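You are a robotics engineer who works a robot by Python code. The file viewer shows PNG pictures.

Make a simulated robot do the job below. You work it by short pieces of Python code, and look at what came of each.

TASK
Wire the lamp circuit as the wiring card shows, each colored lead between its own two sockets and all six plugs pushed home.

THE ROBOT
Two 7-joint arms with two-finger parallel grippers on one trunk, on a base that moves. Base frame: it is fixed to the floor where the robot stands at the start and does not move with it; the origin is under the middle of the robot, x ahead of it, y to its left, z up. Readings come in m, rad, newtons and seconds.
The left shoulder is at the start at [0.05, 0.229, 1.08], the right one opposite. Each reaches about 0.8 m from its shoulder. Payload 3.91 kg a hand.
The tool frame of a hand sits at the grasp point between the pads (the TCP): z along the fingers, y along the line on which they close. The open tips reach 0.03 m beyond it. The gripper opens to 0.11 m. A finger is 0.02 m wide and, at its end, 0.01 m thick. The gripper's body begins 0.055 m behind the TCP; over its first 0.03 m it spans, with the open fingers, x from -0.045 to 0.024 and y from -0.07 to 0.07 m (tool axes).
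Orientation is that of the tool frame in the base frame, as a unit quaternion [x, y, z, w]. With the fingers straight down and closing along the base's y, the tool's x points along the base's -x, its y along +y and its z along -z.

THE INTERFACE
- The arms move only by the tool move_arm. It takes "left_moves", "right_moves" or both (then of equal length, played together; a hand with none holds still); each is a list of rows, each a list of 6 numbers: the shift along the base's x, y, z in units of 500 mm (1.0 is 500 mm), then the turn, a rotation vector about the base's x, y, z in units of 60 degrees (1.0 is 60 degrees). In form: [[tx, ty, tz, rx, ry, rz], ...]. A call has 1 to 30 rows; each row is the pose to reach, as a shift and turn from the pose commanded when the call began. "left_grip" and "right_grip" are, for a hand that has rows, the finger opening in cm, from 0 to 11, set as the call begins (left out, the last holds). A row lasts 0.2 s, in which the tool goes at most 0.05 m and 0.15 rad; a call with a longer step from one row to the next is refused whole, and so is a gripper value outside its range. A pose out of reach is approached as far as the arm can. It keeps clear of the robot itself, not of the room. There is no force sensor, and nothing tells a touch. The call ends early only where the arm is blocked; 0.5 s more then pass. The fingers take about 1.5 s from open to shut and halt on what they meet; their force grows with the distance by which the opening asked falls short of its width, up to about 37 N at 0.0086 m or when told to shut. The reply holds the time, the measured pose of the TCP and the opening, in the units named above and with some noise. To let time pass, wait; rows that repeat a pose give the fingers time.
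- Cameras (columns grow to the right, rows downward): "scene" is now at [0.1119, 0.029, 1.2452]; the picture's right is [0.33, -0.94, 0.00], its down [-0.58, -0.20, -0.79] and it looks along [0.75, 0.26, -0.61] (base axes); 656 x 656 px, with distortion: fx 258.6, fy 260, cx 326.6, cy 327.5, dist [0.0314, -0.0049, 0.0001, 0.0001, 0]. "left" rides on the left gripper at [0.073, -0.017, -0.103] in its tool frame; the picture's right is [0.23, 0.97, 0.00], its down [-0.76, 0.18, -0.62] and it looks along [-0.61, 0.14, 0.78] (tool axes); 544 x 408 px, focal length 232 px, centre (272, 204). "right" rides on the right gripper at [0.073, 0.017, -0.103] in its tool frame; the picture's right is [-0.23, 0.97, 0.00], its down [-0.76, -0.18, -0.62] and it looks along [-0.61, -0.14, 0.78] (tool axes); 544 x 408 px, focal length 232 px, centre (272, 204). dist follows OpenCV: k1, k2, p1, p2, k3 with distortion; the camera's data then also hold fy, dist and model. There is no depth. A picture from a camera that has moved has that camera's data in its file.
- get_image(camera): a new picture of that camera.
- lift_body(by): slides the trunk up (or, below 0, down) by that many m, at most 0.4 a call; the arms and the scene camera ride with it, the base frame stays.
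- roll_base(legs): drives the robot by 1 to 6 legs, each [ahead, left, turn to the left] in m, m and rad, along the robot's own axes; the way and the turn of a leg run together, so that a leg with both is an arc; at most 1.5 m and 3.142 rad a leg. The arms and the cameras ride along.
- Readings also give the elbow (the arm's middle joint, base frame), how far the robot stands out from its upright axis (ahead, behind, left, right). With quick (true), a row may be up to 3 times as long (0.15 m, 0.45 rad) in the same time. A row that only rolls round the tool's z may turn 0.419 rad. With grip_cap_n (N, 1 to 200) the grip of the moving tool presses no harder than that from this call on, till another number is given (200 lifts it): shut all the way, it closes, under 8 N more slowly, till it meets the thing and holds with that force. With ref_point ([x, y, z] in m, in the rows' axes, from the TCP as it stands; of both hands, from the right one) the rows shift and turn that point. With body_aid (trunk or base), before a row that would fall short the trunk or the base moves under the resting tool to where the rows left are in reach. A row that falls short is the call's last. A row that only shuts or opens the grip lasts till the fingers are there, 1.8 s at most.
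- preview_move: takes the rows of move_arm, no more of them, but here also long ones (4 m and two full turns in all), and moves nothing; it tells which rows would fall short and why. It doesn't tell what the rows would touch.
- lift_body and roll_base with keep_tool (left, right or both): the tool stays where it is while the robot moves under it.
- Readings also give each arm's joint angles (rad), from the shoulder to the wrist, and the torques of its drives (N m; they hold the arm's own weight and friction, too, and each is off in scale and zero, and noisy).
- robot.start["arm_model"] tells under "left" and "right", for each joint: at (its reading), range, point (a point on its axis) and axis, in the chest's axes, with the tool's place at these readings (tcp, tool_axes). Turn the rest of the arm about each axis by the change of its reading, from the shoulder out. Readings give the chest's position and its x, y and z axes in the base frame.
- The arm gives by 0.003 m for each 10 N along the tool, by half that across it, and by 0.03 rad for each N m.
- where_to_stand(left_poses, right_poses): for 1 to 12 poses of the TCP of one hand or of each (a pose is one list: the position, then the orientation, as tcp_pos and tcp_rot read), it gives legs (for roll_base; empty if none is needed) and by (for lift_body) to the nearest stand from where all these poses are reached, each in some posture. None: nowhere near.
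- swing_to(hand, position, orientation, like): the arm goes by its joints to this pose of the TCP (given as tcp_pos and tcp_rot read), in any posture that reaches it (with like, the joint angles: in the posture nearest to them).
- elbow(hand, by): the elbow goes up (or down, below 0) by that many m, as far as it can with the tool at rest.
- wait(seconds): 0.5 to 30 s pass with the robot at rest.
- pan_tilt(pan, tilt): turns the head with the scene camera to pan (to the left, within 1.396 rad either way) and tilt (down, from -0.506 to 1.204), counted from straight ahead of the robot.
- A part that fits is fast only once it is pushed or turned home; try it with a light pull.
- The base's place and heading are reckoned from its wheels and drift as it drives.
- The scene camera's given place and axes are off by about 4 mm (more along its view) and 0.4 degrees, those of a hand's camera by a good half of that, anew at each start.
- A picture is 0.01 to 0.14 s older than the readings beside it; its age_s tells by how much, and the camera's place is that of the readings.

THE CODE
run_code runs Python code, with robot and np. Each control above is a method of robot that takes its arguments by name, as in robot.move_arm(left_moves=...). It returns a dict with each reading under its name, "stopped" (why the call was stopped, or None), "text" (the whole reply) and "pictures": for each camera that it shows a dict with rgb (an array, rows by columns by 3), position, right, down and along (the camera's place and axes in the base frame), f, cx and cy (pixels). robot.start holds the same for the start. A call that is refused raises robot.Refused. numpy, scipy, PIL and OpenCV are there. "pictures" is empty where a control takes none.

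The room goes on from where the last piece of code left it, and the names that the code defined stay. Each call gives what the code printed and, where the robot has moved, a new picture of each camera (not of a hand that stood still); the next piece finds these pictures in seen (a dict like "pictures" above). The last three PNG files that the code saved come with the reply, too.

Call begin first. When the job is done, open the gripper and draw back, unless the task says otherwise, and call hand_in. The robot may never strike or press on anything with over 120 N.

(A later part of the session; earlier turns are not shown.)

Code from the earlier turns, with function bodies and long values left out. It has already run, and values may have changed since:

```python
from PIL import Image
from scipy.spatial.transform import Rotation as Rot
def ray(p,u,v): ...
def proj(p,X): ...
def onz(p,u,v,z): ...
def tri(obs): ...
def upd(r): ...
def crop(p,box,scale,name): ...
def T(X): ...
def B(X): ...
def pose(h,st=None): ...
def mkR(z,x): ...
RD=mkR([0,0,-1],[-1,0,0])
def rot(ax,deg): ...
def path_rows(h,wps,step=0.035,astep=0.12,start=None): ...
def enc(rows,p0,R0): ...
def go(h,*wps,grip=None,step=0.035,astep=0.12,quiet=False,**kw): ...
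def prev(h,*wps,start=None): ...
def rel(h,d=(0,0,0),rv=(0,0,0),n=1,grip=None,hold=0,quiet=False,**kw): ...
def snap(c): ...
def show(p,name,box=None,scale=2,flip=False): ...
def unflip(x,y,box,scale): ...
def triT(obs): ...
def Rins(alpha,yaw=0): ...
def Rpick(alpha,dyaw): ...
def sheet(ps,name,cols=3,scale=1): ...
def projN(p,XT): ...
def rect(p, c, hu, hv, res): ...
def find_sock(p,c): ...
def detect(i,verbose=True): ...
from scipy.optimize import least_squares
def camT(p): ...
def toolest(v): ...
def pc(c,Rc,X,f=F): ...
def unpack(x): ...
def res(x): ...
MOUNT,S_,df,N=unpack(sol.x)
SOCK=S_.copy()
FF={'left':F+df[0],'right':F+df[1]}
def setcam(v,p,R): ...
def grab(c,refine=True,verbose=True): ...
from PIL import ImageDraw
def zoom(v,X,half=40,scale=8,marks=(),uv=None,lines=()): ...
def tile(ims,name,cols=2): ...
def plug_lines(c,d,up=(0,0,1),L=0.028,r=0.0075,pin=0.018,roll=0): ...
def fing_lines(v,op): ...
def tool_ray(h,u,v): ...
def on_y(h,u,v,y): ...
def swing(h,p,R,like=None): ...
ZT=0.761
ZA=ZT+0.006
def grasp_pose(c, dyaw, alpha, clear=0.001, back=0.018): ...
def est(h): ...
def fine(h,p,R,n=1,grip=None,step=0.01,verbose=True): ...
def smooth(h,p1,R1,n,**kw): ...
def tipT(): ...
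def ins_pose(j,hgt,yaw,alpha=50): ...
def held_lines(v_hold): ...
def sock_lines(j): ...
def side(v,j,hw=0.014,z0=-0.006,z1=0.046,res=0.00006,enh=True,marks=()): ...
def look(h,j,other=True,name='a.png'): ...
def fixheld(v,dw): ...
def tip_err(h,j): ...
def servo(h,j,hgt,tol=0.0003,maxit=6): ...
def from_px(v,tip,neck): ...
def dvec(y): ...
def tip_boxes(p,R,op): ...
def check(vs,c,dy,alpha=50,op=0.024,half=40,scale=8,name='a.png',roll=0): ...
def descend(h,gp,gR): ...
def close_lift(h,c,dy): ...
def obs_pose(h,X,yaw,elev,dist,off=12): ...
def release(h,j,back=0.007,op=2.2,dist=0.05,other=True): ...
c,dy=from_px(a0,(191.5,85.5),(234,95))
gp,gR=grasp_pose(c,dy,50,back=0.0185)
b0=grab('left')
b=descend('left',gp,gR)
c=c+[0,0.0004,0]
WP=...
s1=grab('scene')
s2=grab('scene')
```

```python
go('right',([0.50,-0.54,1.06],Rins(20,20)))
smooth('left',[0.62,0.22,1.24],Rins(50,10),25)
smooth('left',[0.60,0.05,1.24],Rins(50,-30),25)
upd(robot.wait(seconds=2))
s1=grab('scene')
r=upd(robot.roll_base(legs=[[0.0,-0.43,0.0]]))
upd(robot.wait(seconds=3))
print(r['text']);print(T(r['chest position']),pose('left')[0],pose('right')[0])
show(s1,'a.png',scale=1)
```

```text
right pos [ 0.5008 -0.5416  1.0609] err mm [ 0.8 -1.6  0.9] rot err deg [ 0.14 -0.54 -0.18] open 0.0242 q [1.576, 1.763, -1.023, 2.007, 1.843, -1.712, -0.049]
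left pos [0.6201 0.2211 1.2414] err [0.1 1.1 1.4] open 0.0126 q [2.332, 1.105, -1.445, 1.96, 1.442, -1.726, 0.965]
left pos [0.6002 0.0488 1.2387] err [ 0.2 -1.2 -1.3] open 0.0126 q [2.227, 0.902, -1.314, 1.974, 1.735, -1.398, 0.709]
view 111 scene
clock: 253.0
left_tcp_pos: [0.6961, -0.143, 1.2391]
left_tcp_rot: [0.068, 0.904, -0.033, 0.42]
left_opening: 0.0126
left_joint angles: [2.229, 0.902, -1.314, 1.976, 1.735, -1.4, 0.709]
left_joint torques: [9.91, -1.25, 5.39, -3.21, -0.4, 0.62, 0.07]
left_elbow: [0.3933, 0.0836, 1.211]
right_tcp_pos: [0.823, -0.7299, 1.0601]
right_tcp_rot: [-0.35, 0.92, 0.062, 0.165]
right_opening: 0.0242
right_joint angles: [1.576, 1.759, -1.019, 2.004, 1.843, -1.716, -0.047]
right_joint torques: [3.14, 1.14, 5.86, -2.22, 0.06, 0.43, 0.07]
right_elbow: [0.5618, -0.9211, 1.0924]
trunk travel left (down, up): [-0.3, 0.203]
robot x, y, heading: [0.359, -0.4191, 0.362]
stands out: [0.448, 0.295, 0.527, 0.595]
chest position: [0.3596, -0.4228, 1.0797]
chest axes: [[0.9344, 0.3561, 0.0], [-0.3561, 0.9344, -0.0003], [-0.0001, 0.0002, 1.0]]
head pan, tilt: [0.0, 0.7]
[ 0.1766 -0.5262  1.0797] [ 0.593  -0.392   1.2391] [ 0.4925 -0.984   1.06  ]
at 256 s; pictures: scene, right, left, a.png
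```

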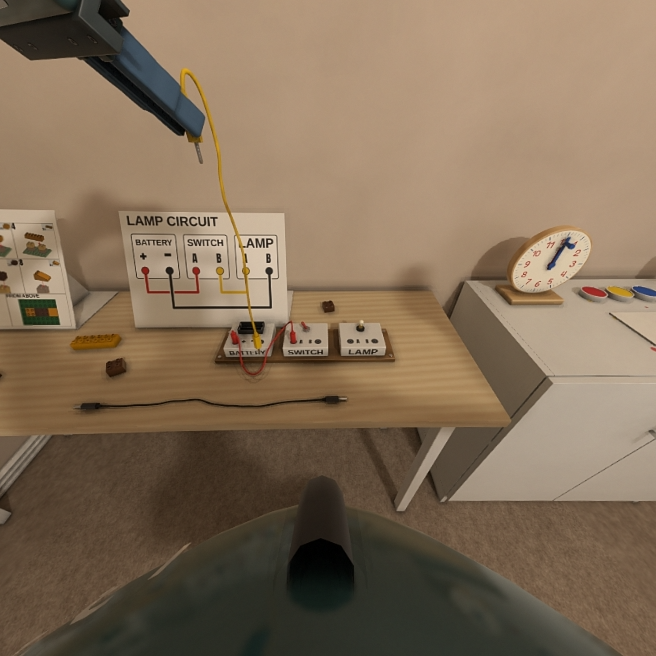

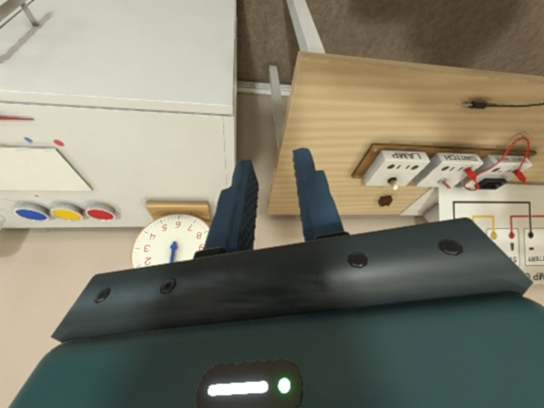

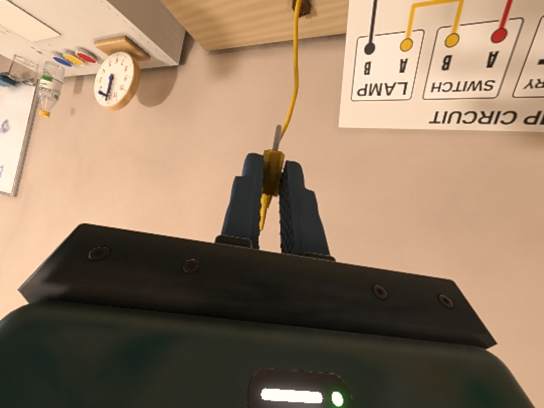

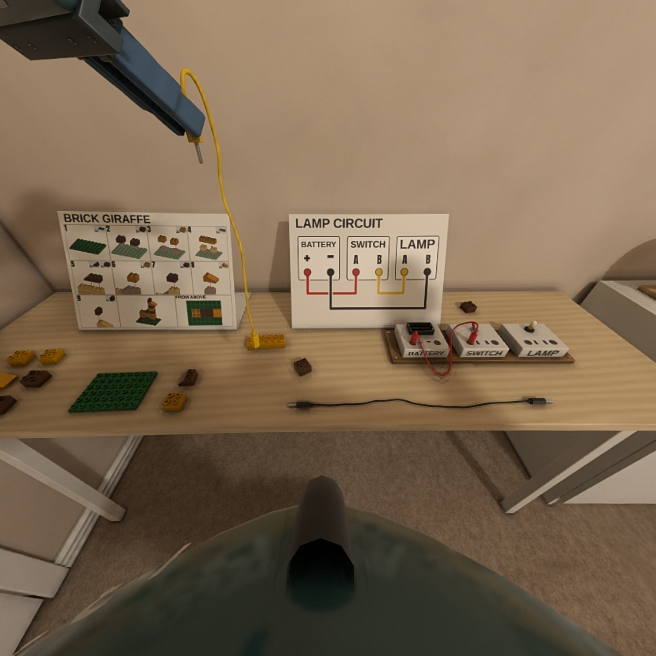

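```python
SOCK_old=SOCK.copy()
reg=[]
for w in [([0.70,-0.66,0.93],RD),([0.72,-0.60,0.90],Rins(10,0)),([0.69,-0.64,0.89],Rins(30,20)),([0.72,-0.70,0.92],Rins(10,50))]:
    go('right',w,grip=8);upd(robot.wait(seconds=0.5));reg.append(grab('right',refine=False))
ims=[]
for v in reg[:2]:
    im,U,Vv=rect(v,[0.753,-0.53,0.803],0.04,0.18,0.0003);I=Image.fromarray(im);d=ImageDraw.Draw(I)
    for s in SOCK:
        x=(-0.53+0.18-s[1])/0.0003;y=(0.793-s[0])/0.0003;d.line([(x-8,y),(x+8,y)],fill=(0,255,0));d.line([(x,y-8),(x,y+8)],fill=(0,255,0))
    ims.append(I)
tile(ims,'a.png',1)
```

```text
right pos [ 0.7004 -0.6586  0.9304] err mm [0.4 1.4 0.4] rot err deg [-0.07  0.25 -0.15] open 0.0801 q [1.468, 0.45, -1.295, 1.408, 1.442, -1.785, 0.918]
view 112 right no sockets tool [ 0.6998 -0.658   0.9304]
right pos [ 0.7219 -0.5996  0.9012] err mm [1.9 0.4 1.2] rot err deg [-0.3   0.01  0.13] open 0.0801 q [1.447, 0.33, -1.368, 1.398, 1.276, -1.621, 1.014]
view 113 right no sockets tool [ 0.7212 -0.5992  0.9011]
right pos [ 0.6881 -0.6417  0.8898] err mm [-1.9 -1.7 -0.2] rot err deg [ 0.31 -0.04 -0.  ] open 0.0801 q [1.332, 0.691, -1.379, 1.908, 1.019, -1.307, 0.86]
view 114 right no sockets tool [ 0.6882 -0.6417  0.8893]
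right pos [ 0.7194 -0.7009  0.9188] err mm [-0.6 -0.9 -1.2] rot err deg [0.43 0.38 0.67] open 0.0801 q [1.471, 0.634, -1.349, 1.475, 1.496, -1.548, -0.072]
view 115 right no sockets tool [ 0.7188 -0.7011  0.9184]
at 265 s; pictures: scene, right, a.png
```

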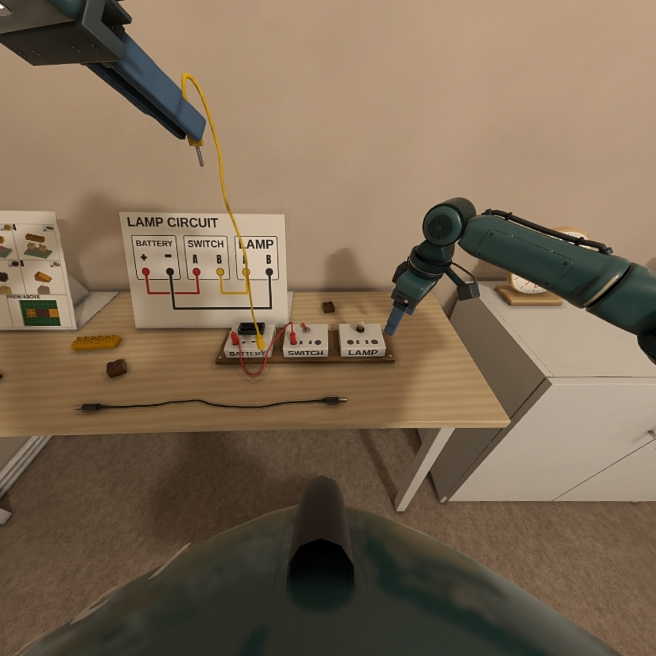

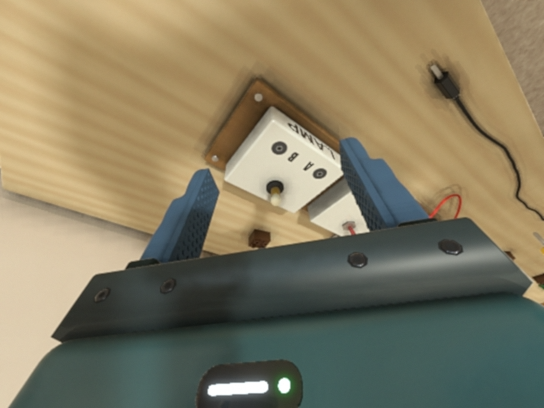

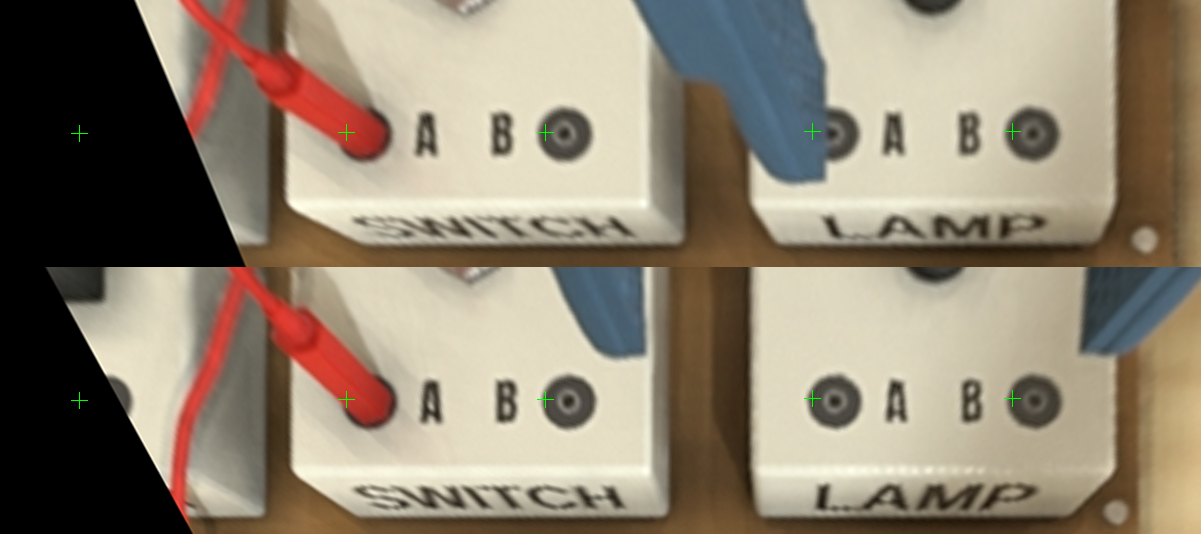

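```python
def register(reg,guess):
    global SOCK
    S0=SOCK.copy();cen=S0.mean(0);ob=[]
    for i,v in enumerate(reg):
        for j in range(6):
            f=find_sock(v,S0[j]+guess)
            if f: ob.append((i,j,f[0]));print(i,j,np.round((f[1]-S0[j])*1e3,1))
    def SS(x): return cen+Rot.from_euler('z',x[3],degrees=True).apply(S0-cen)+x[:3]*1e-3
    def rs(x):
        S=SS(x);N=x[4:].reshape(-1,6);out=[]
        for i,j,uv in ob:
            v=reg[i];p,R=v['tool0'];p=p+N[i,:3]*1e-3;R=Rot.from_rotvec(np.radians(N[i,3:]))*R;m=MOUNT[v['cam']]
            out.append((pc(p+R.apply(m[0]),R*m[1],S[j],FF[v['cam']])[0]-uv)/0.12)
        return np.concatenate(out+[(N[:,:3]/0.6).ravel(),(N[:,3:]/0.08).ravel(),[x[2]/0.4]])
    x0=np.zeros(4+6*len(reg));x0[:3]=np.array(guess)*1e3
    s=least_squares(rs,x0,loss='soft_l1');print(s.x[:4],s.cost);SOCK=SS(s.x);print(SOCK)
register(reg,np.array([-0.0005,-0.0063,0]))
go('right',([0.62,-0.82,1.0],Rins(15,30)),([0.48,-0.98,1.03],Rins(20,20)),grip=2.4)
WP=[([0.61,-0.70,1.20],Rins(50,-45)),([0.61,-0.70,1.12],Rins(50,-45)),([0.62,-0.58,1.0],Rins(50,-40)),ins_pose(3,0.03,-15)]
prev('left',*WP)
```

```text
0 3 [-0.5 -5.6  0. ]
0 5 [-0.7 -5.9  0. ]
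1 3 [-0.6 -6.8  0. ]
1 4 [-0.7 -6.6  0. ]
1 5 [-0.8 -6.6  0. ]
2 1 [ 1.  -6.5  0. ]
2 3 [ 0.6 -6.7  0. ]
2 4 [ 0.3 -6.6  0. ]
2 5 [ 0. -7.  0.]
3 4 [-0.5 -7.3  0. ]
3 5 [-0.7 -7.3  0. ]
[-0.2125 -6.6794  0.0371 -0.1485] 4.094427288400943
[[ 0.7531 -0.3206  0.803 ]
 [ 0.7531 -0.3806  0.803 ]
 [ 0.753  -0.4605  0.803 ]
 [ 0.753  -0.5204  0.803 ]
 [ 0.7529 -0.6004  0.803 ]
 [ 0.7529 -0.6604  0.803 ]]
right pos [ 0.4785 -0.9789  1.0313] err mm [-1.5  1.1  1.3] rot err deg [-0.34  0.39 -0.03] open 0.0237 q [1.587, 1.845, -1.115, 2.094, 1.836, -1.635, -0.063]
every row is in reach
at 268 s; pictures: scene, right
```

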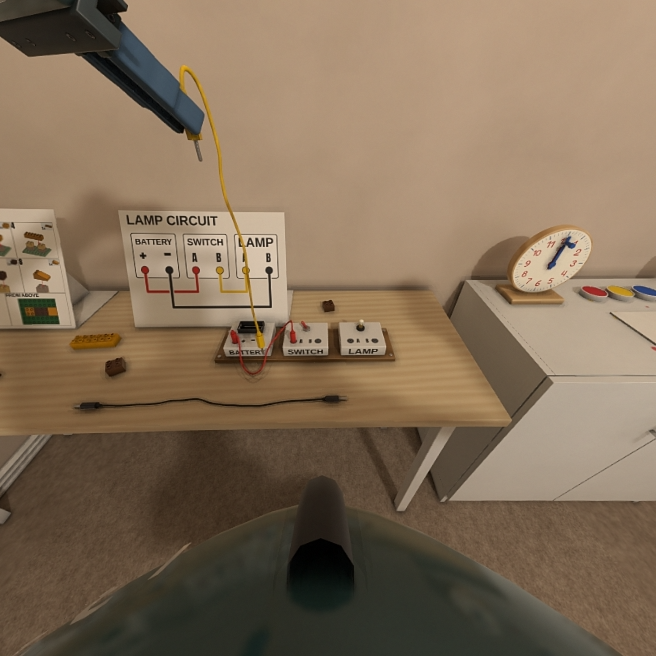

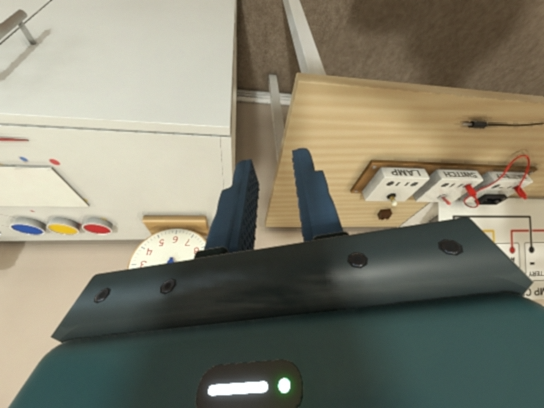

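```python
s0=grab('scene');print('table corner',T(onz(s0,510,422,ZT)),T(onz(s0,430,291,ZT)),'KR tip',T(onz(s0,347,398,ZA)))
prev('left',([0.615,-0.75,1.18],Rins(50,-45)))
smooth('left',[0.61,-0.58,1.22],Rins(50,-40),20)
smooth('left',[0.615,-0.75,1.17],Rins(50,-45),22)
upd(robot.wait(seconds=4))
s1=grab('scene');r1=grab('right',refine=False)
tile([zoom(s1,None,60,6,uv=(420,360))],'a.png',1)
```

```text
view 116 scene
table corner [ 0.5656 -0.8967  0.761 ] [ 1.0492 -0.8953  0.761 ] KR tip [ 0.6199 -0.5771  0.767 ]
every row is in reach
left pos [ 0.6096 -0.5798  1.2199] err [-0.4  0.2 -0.1] open 0.0126 q [2.189, 0.391, -1.384, 1.752, 1.588, -1.243, 0.853]
left pos [ 0.6155 -0.749   1.17  ] err [0.5 1.  0. ] open 0.0126 q [2.114, -0.094, -1.457, 1.374, 1.457, -1.105, 0.874]
view 117 scene
view 118 right no sockets tool [ 0.479  -0.9795  1.0307]
at 283 s; pictures: scene, left, a.png
```

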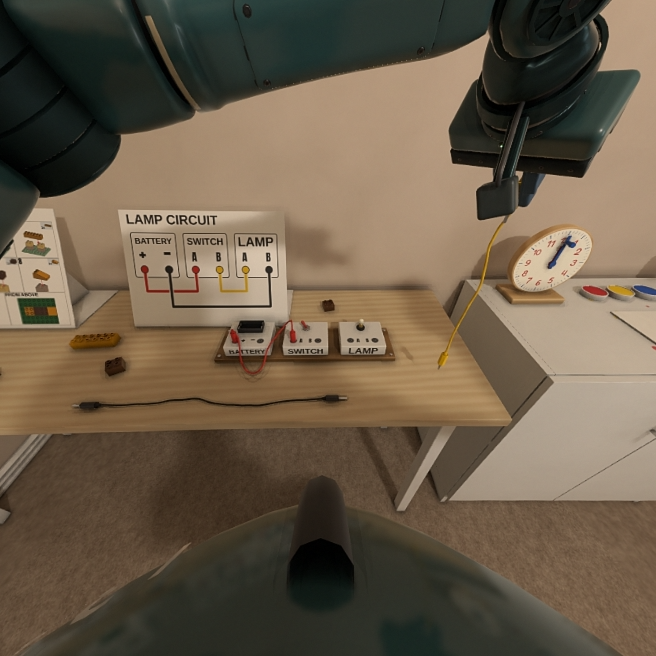

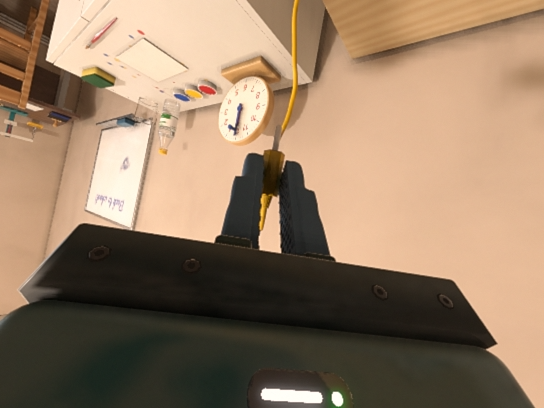

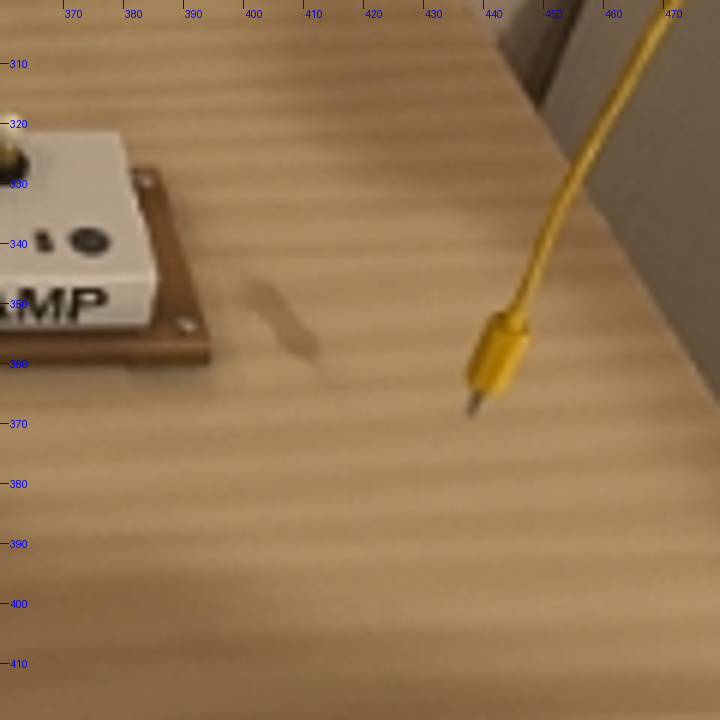

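```python
g=T(onz(s1,437.7,369,0.80));print(g)
tile([zoom(r1,g,50,8)],'a.png',1)
```

```text
[ 0.6679 -0.7789  0.8   ]
at 283 s; pictures: a.png
```

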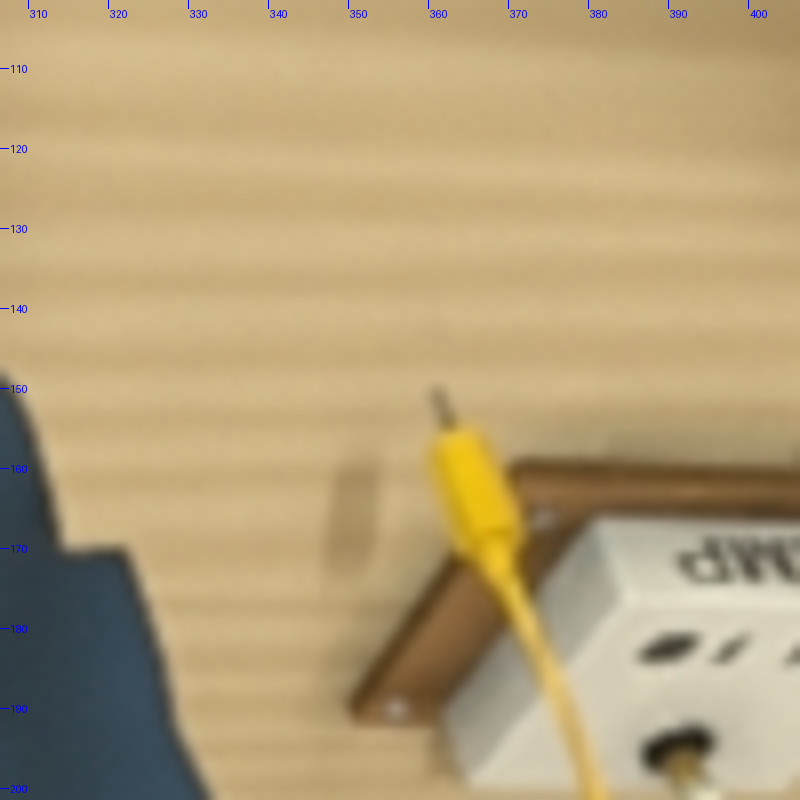

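```python
X,e=triT([(s1,437.7,369),(r1,360.8,149.8)]);print(X,e)
p0,R0=pose('left')
p1=p0+np.array([0.655-X[0],-0.80-X[1],0.765-X[2]]);print(p1)
smooth('left',p1,R0,12)
upd(robot.wait(seconds=2))
go('left',(p1+[0,0.02,-0.005],R0),(p1+[0,0.06,-0.015],R0),(p1+[0,0.11,-0.045],R0),step=0.006)
s1=grab('scene')
go('left',([0.61,-0.60,1.03],Rins(50,-40)),([0.63,-0.55,0.96],Rins(50,-35)),step=0.01,astep=0.04)
s2=grab('scene')
tile([zoom(s,None,80,4,uv=(400,350)) for s in(s1,s2)],'a.png',2)
```

```text
[ 0.661  -0.7754  0.8043] [array([0. , 1.1]), array([-0.3,  1.3])]
[ 0.6096 -0.7735  1.1307]
left pos [ 0.6087 -0.7739  1.1309] err [-0.9 -0.4  0.2] open 0.0126 q [2.08, -0.157, -1.522, 1.384, 1.389, -1.051, 0.965]
left pos [ 0.6105 -0.6637  1.0879] err mm [ 0.9 -0.2  2.2] rot err deg [ 0.06  0.09 -0.01] open 0.0126 q [2.028, 0.202, -1.585, 1.826, 1.285, -1.009, 1.075]
view 119 scene
left pos [ 0.629  -0.5508  0.9582] err mm [-1.  -0.8 -1.8] rot err deg [-0.4  -0.41 -0.09] open 0.0126 q [1.808, 0.499, -1.805, 2.149, 0.798, -1.012, 1.379]
view 120 scene
at 298 s; pictures: scene, left, a.png
```

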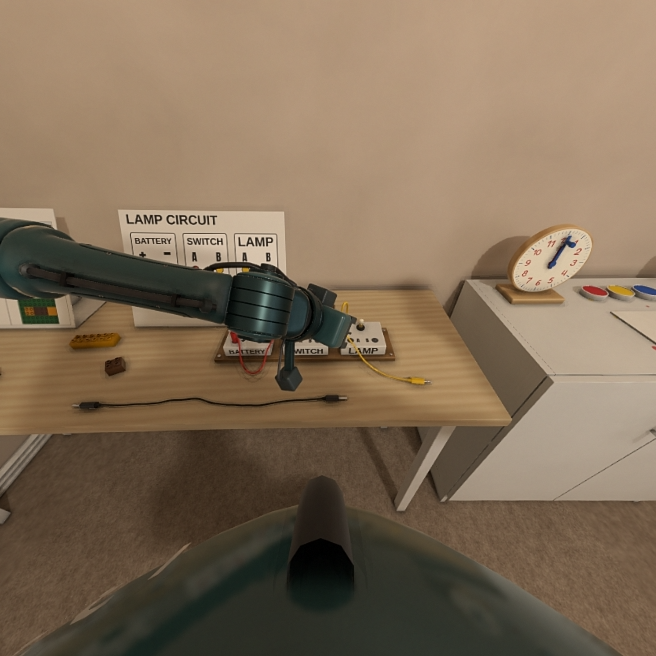

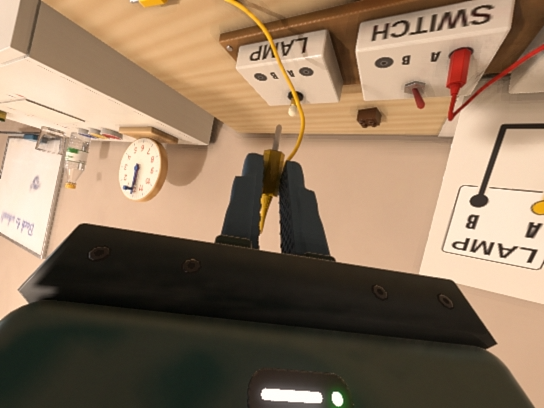

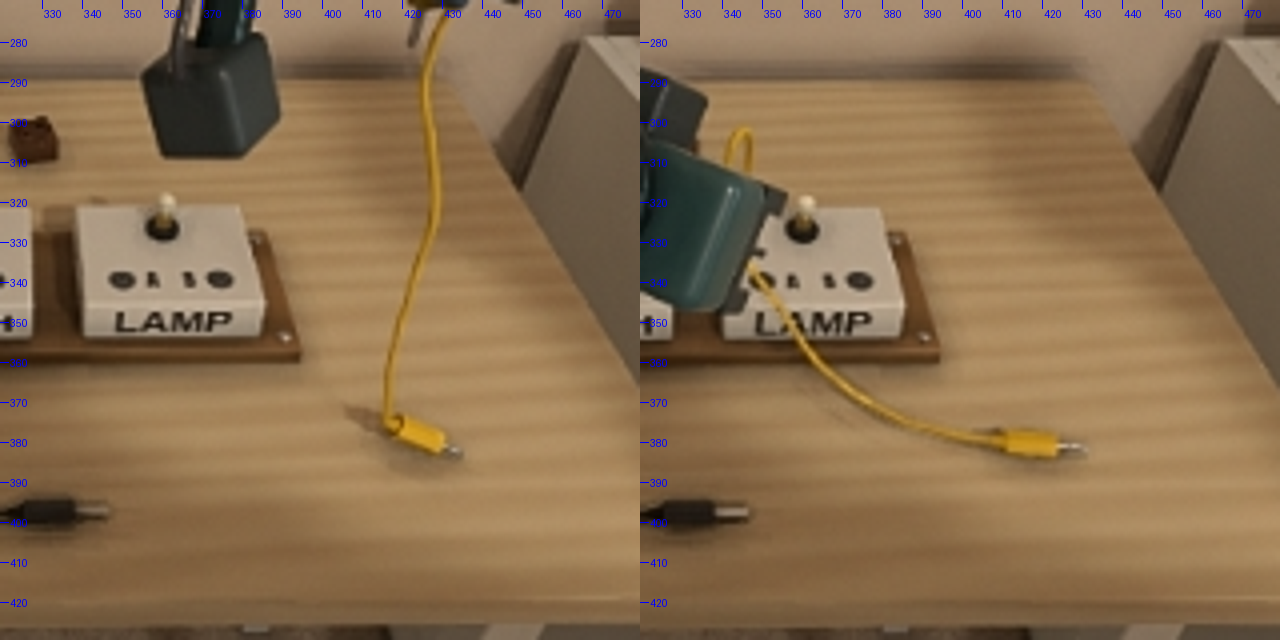

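```python
p,R=ins_pose(3,0.012,-25)
go('left',([0.67,-0.50,0.89],R),(p+[-0.02,0,0.008],R),(p,R),step=0.01,astep=0.04)
OB=obs_pose('right',SOCK[3]+[0,0,0.01],68,22,0.28);print(OB[0])
prev('right',(OB[0]+[-0.04,-0.10,0.05],OB[1]),OB)
go('right',(OB[0]+[-0.04,-0.10,0.05],OB[1]),OB,step=0.025)
vs,e,_=look('left',3)
```

```text
left pos [ 0.7297 -0.5119  0.8618] err mm [-2.6 -1.1 -1.7] rot err deg [-0.1  -0.02  0.1 ] open 0.0126 q [1.625, 0.473, -1.934, 1.806, 0.606, -0.853, 1.419]
[ 0.717  -0.6517  0.9211]
every row is in reach
right pos [ 0.7183 -0.6514  0.9176] err mm [ 1.2  0.3 -3.5] rot err deg [ 0.42  0.   -0.48] open 0.0237 q [1.342, 0.887, -1.419, 1.66, 1.998, -0.705, -0.707]
view 121 left socks [3, 4] corr [ 0.24  0.24 -0.22  0.   -0.    0.01] cost 0.2 tool [ 0.7316 -0.5115  0.8631]
view 122 right socks [3, 4] corr [ 0.41  0.2   1.16 -0.02 -0.02  0.03] cost 2.0 tool [ 0.7189 -0.6514  0.9184]
model tip - socket mm [-0.67 -0.69 11.6 ] dir [ 0.0003 -0.0012 -1.    ] open 0.0126 tq [16.36, 1.06, 7.11, -0.2, -0.55, 0.14, 0.05]
at 306 s; pictures: scene, right, left, a.png
```

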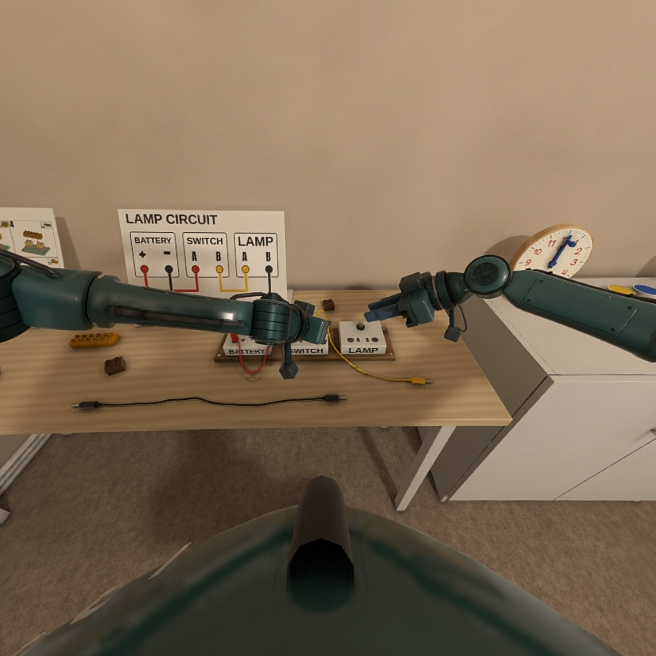

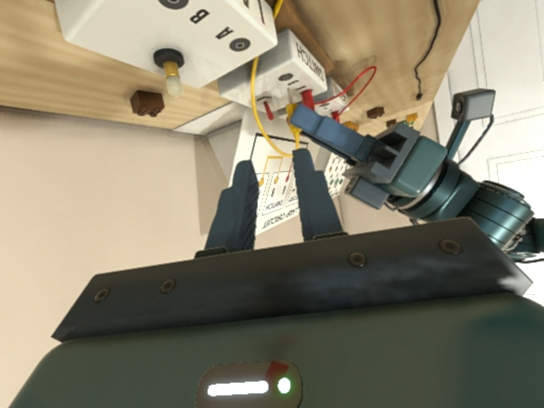

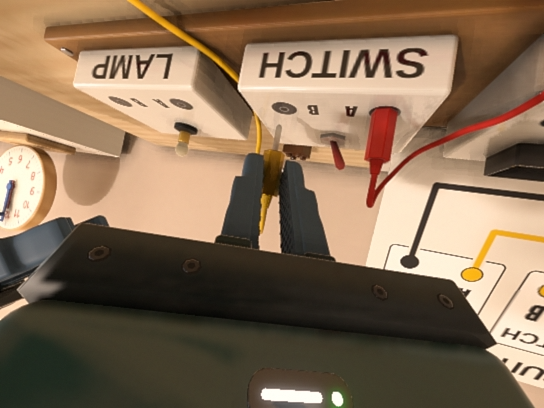

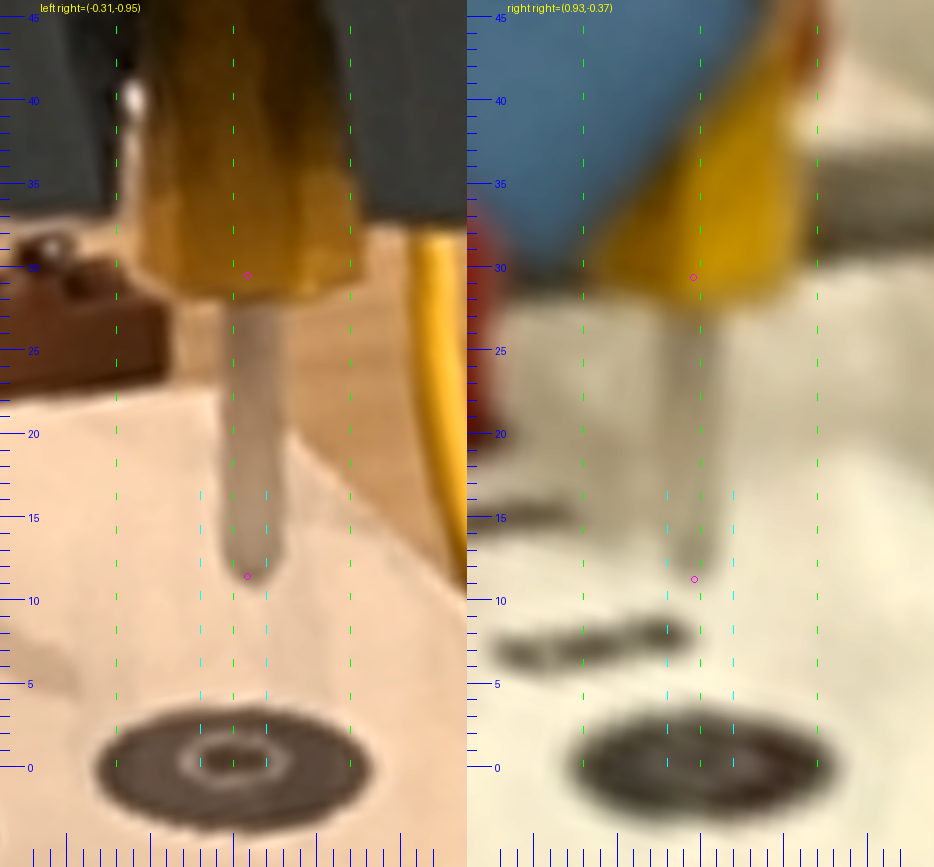

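```python
fixheld(vs[0],[-0.2,-0.2,-0.6])
rel('left',[0.0009,0.0007,-0.0083],n=4,hold=2,quiet=True)
vs,e,_=look('left',3)
```

```text
view 123 left socks [4] corr [-0.27 -0.29 -0.03 -0.    0.   -0.01] cost 0.2 tool [ 0.733  -0.5099  0.8554]
view 124 right socks [4] corr [ 0.49  0.14  1.04  0.01 -0.02 -0.  ] cost 1.4 tool [ 0.7189 -0.6518  0.9186]
model tip - socket mm [0.5  0.61 3.27] dir [-0.     -0.0016 -1.    ] open 0.0126 tq [16.14, 0.94, 7.26, 0.11, -0.52, 0.11, 0.05]
at 307 s; pictures: scene, left, a.png
```

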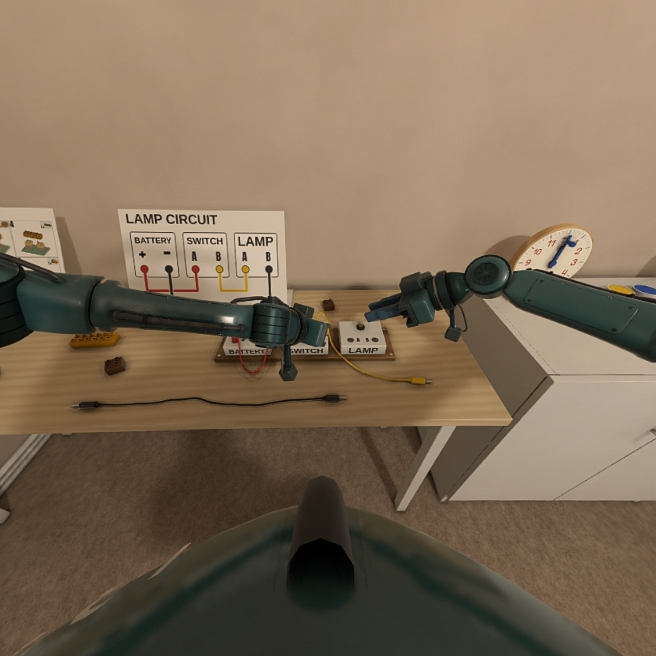

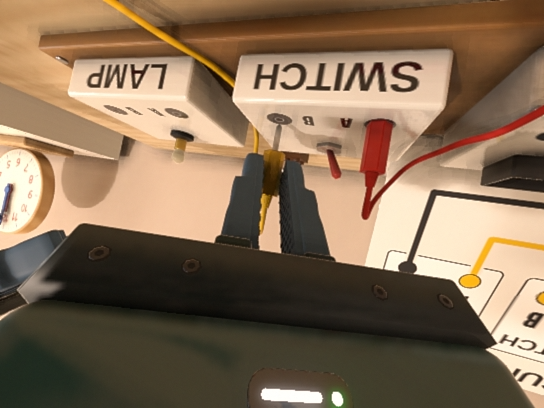

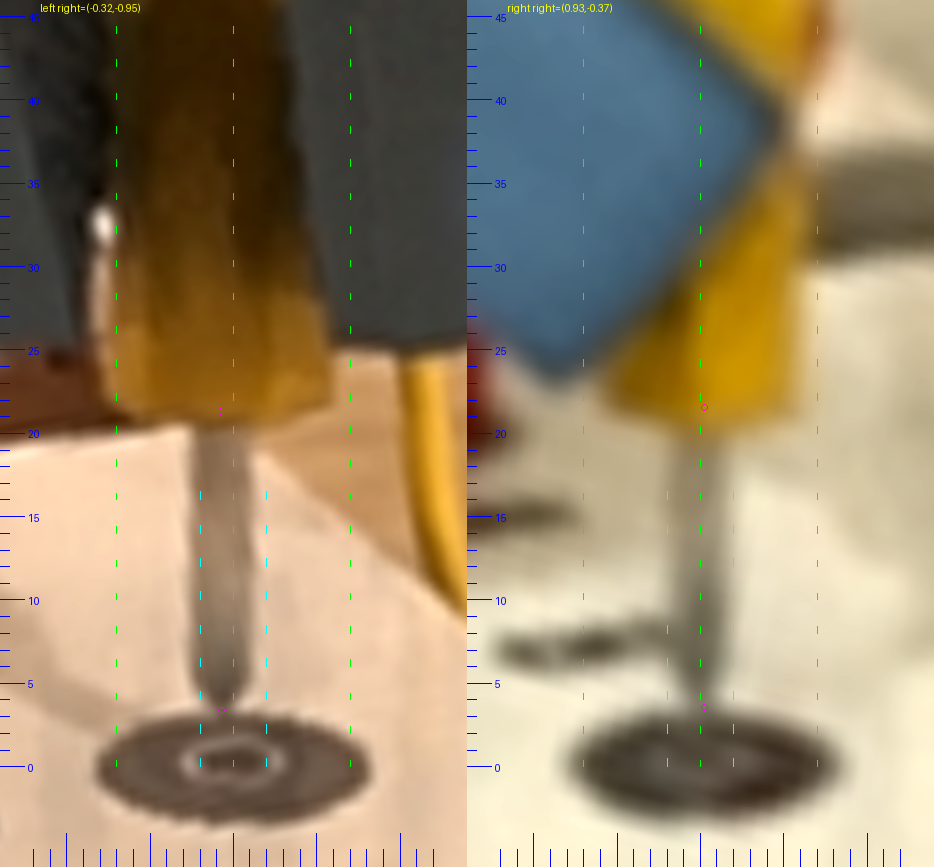

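```python
rel('left',[0.00015,-0.00062,-0.001],n=1,hold=1,quiet=True)
e=tip_err('left',3);print(e*1e3)
if np.linalg.norm(e[:2])<0.0008:
    rel('left',[0,0,-0.0047],n=4,hold=2,quiet=True)
vs,e,_=look('left',3)
```

```text
[ 0.2545 -0.0442  1.7336]
view 126 left no sockets tool [ 0.7339 -0.511   0.8495]
view 127 right socks [4] corr [ 0.49  0.14  1.1   0.01 -0.02 -0.  ] cost 1.5 tool [ 0.7189 -0.6518  0.9186]
model tip - socket mm [ 1.41 -0.44 -2.6 ] dir [-0.0009 -0.0012 -1.    ] open 0.0126 tq [16.51, 0.58, 7.15, 0.3, -0.52, 0.08, 0.06]
at 309 s; pictures: scene, left, a.png
```

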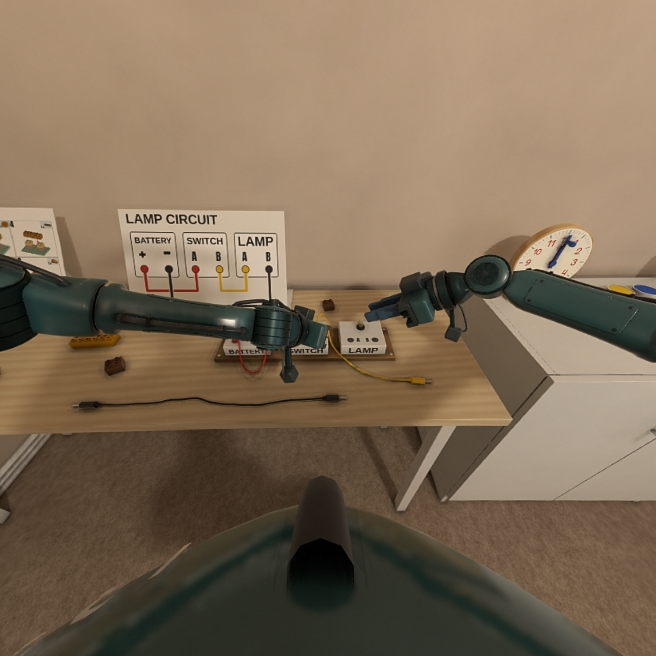

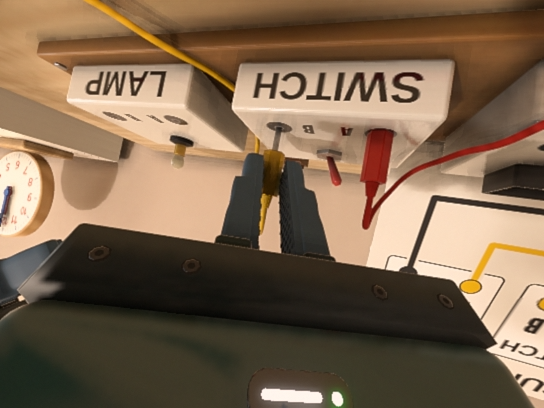

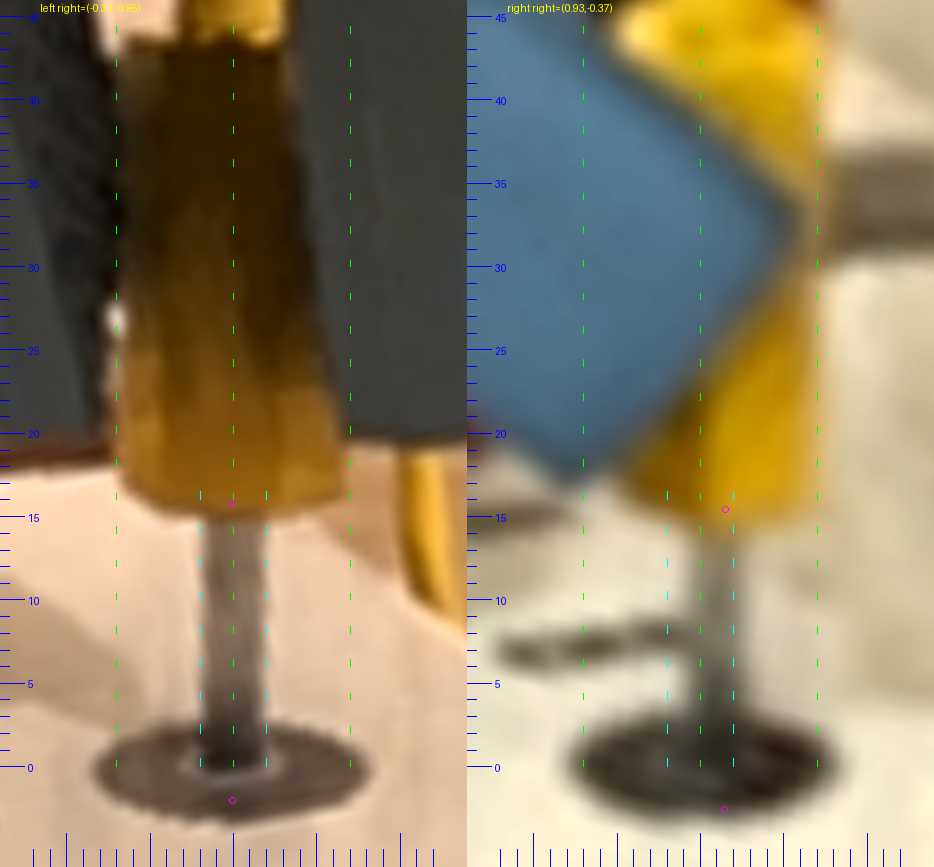

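```python
rel('left',[-0.00055,0.0002,0],n=1,hold=1,quiet=True)
def push(h,j,steps):
    ims=[]
    for dz in steps:
        rel(h,[0,0,-dz],n=3,hold=2,quiet=True)
        vs,e,im=look(h,j,name=None);ims+=im
    tile([i.resize((i.width*2//3,i.height*2//3)) for i in ims],'a.png',6)
    return vs
vs=push('left',3,(0.003,0.005,0.005))
```

```text
view 128 left no sockets tool [ 0.7333 -0.51    0.8468]
view 129 right socks [4] corr [ 0.55  0.08  0.76  0.01 -0.02 -0.01] cost 1.0 tool [ 0.7184 -0.6523  0.9189]
model tip - socket mm [ 0.63  0.33 -5.29] dir [-0.0023 -0.0058 -1.    ] open 0.0126 tq [16.29, 1.87, 6.29, -0.94, -0.46, -0.33, 0.0]
view 130 left no sockets tool [ 0.7339 -0.5096  0.8416]
view 131 right socks [4] corr [ 0.55  0.08  0.74  0.01 -0.02 -0.01] cost 1.0 tool [ 0.7183 -0.6523  0.9189]
model tip - socket mm [  1.29   0.72 -10.5 ] dir [-0.0022 -0.0064 -1.    ] open 0.0126 tq [15.26, 1.49, 5.81, -1.0, -0.39, -0.52, 0.01]
view 132 left no sockets tool [ 0.7327 -0.5103  0.8384]
view 133 right socks [4] corr [ 0.63  0.06  0.74  0.01 -0.02 -0.01] cost 1.1 tool [ 0.7182 -0.6521  0.9191]
model tip - socket mm [  0.5    0.04 -13.54] dir [ 0.0059 -0.0052 -1.    ] open 0.0126 tq [13.2, 1.24, 4.43, -0.15, 0.07, -0.16, 0.02]
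at 313 s; pictures: scene, left, a.png
```

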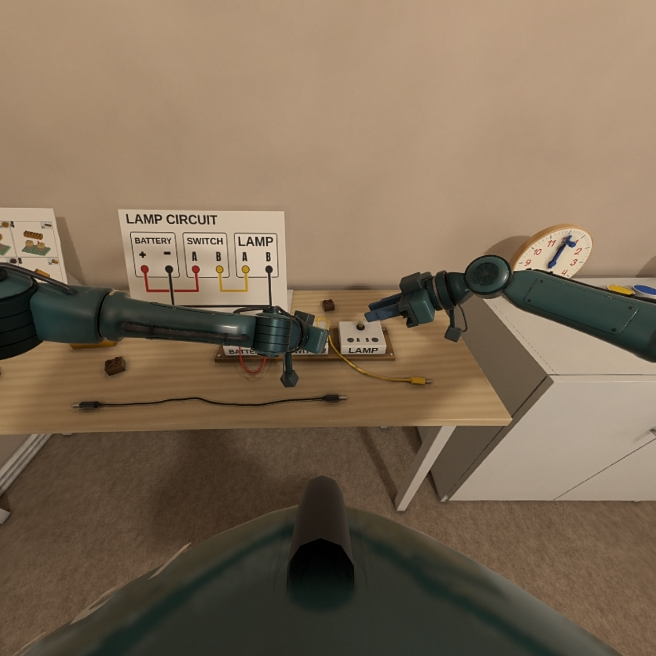

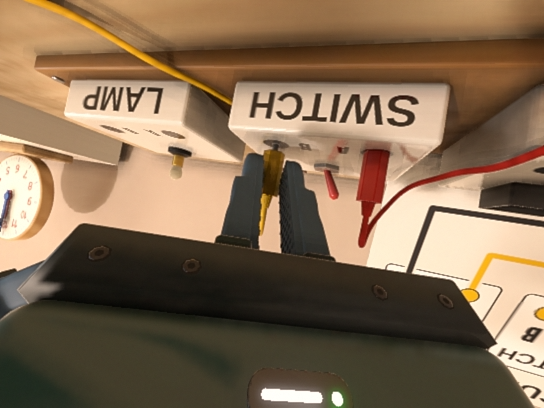

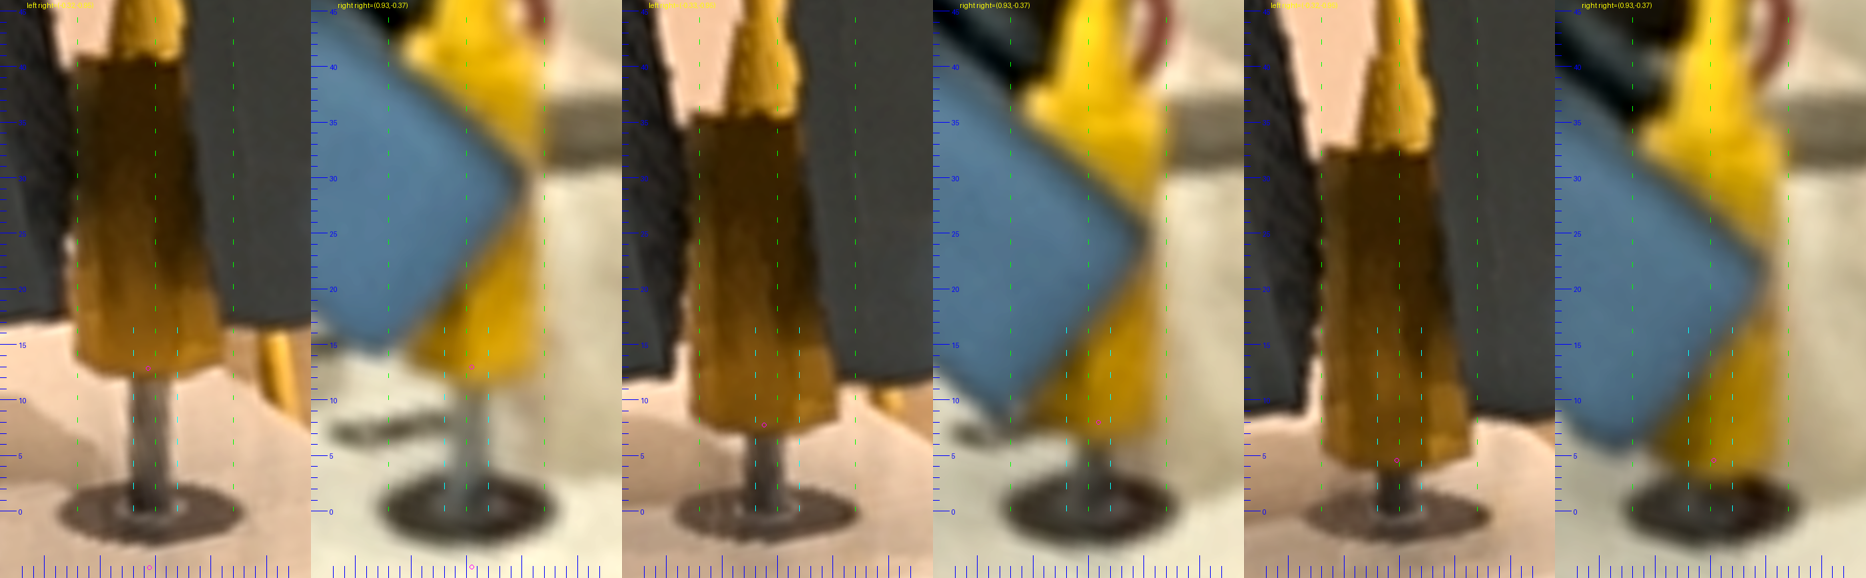

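```python
vs=push('left',3,(0.004,0.003,0.0025))
```

```text
view 134 left no sockets tool [ 0.7327 -0.5104  0.8378]
view 135 right socks [4] corr [ 0.6  -0.09  0.26  0.   -0.02 -0.01] cost 0.6 tool [ 0.7179 -0.6524  0.9194]
model tip - socket mm [  0.6   -0.22 -14.1 ] dir [ 0.0074 -0.0079 -0.9999] open 0.0126 tq [11.41, 1.36, 2.77, -0.58, 0.3, -0.41, 0.04]
view 136 left no sockets tool [ 0.7333 -0.5109  0.834 ]
view 137 right socks [4] corr [ 0.58 -0.09  0.25  0.   -0.02 -0.01] cost 0.5 tool [ 0.718  -0.6523  0.9195]
model tip - socket mm [  1.12  -0.52 -17.92] dir [ 0.0066 -0.0047 -1.    ] open 0.0126 tq [12.39, 0.71, 3.96, -0.4, 0.11, -0.21, 0.03]
view 138 left no sockets tool [ 0.7321 -0.5101  0.833 ]
view 139 right socks [4] corr [ 0.61 -0.09  0.27  0.   -0.02 -0.01] cost 0.6 tool [ 0.7181 -0.6523  0.9193]
model tip - socket mm [  0.14   0.24 -18.86] dir [ 0.0104 -0.0058 -0.9999] open 0.0126 tq [10.8, 1.08, 3.02, -0.28, 0.34, -0.14, 0.04]
at 317 s; pictures: scene, left, a.png
```

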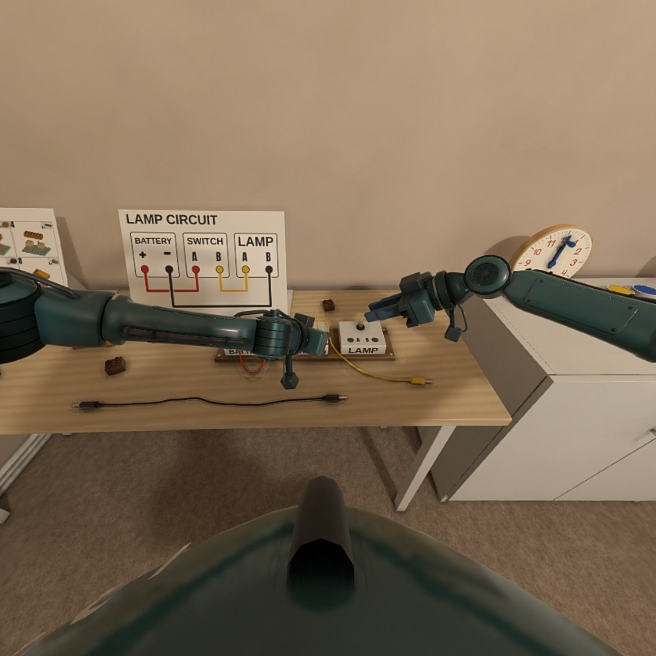

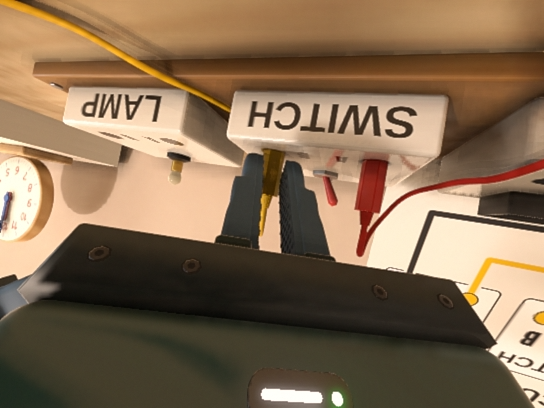

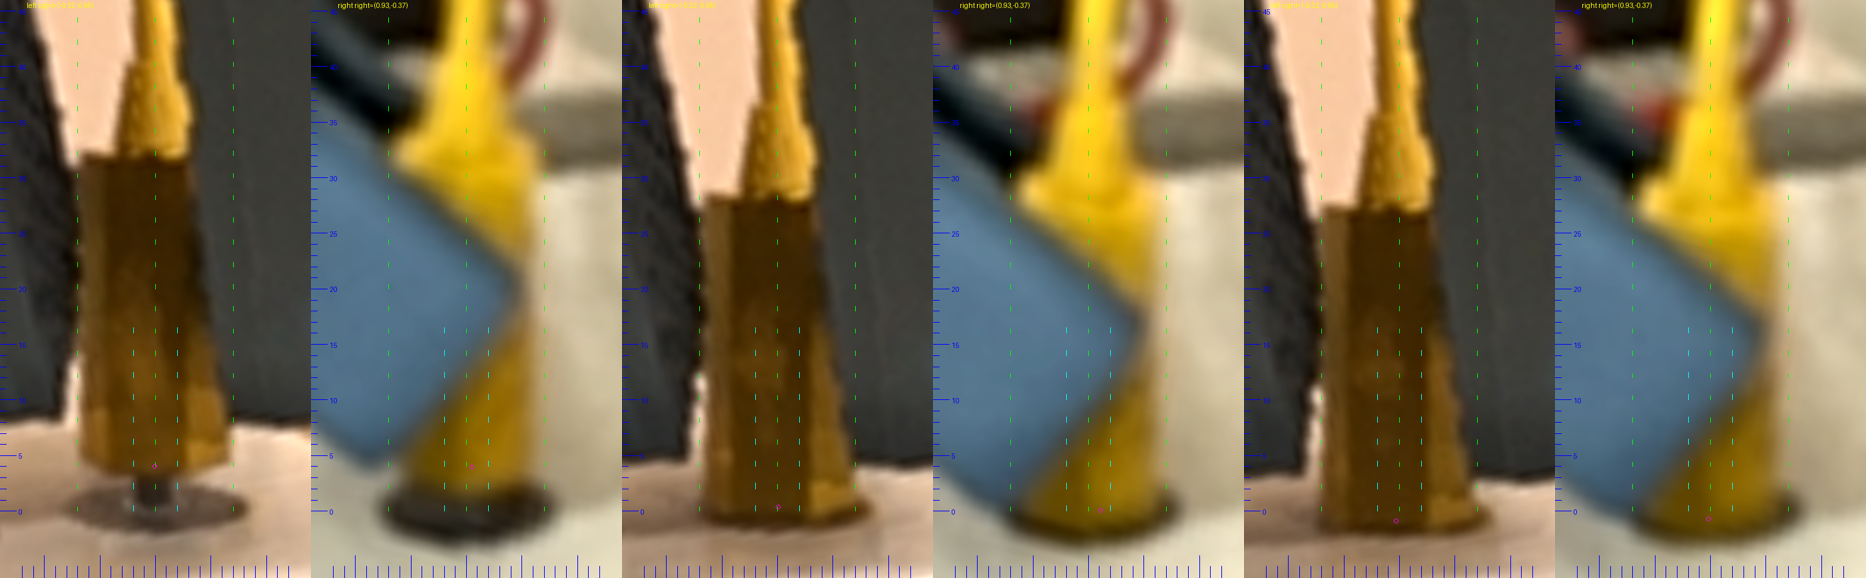

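```python
rel('left',[0,0,-0.002],n=2,hold=2,quiet=True)
vs,e,im=look('left',3,name='b.png')
release('left',3,back=0.0065)
```

```text
view 140 left no sockets tool [ 0.7316 -0.5096  0.8324]
view 141 right socks [4] corr [ 0.24 -0.09  0.07 -0.   -0.01 -0.  ] cost 0.1 tool [ 0.718  -0.6517  0.9193]
model tip - socket mm [ -0.31   0.79 -19.42] dir [ 0.0124 -0.0053 -0.9999] open 0.0126 tq [8.46, 1.28, 1.23, -0.65, 0.58, -0.11, 0.08]
left pos [ 0.7314 -0.5101  0.8321] open 0.0126 tq [13.98, 0.8, 4.87, -0.52, 0.03, -0.16, -0.05]
left pos [ 0.7325 -0.5107  0.8307] open 0.0223 tq [16.21, 0.27, 7.27, 0.2, -0.51, 0.1, 0.04]
left pos [ 0.6991 -0.4951  0.8625] open 0.0223 tq [15.51, 0.65, 7.0, 0.38, -0.47, 0.07, 0.05]
view 142 left socks [1] corr [-0.28  0.44 -0.28 -0.    0.01  0.02] cost 0.5 tool [ 0.6996 -0.4947  0.8623]
view 143 right socks [4] corr [ 0.44  0.01  0.39  0.01 -0.02 -0.01] cost 0.5 tool [ 0.7187 -0.6524  0.9189]
at 322 s; pictures: scene, left, b.png, a.png
```

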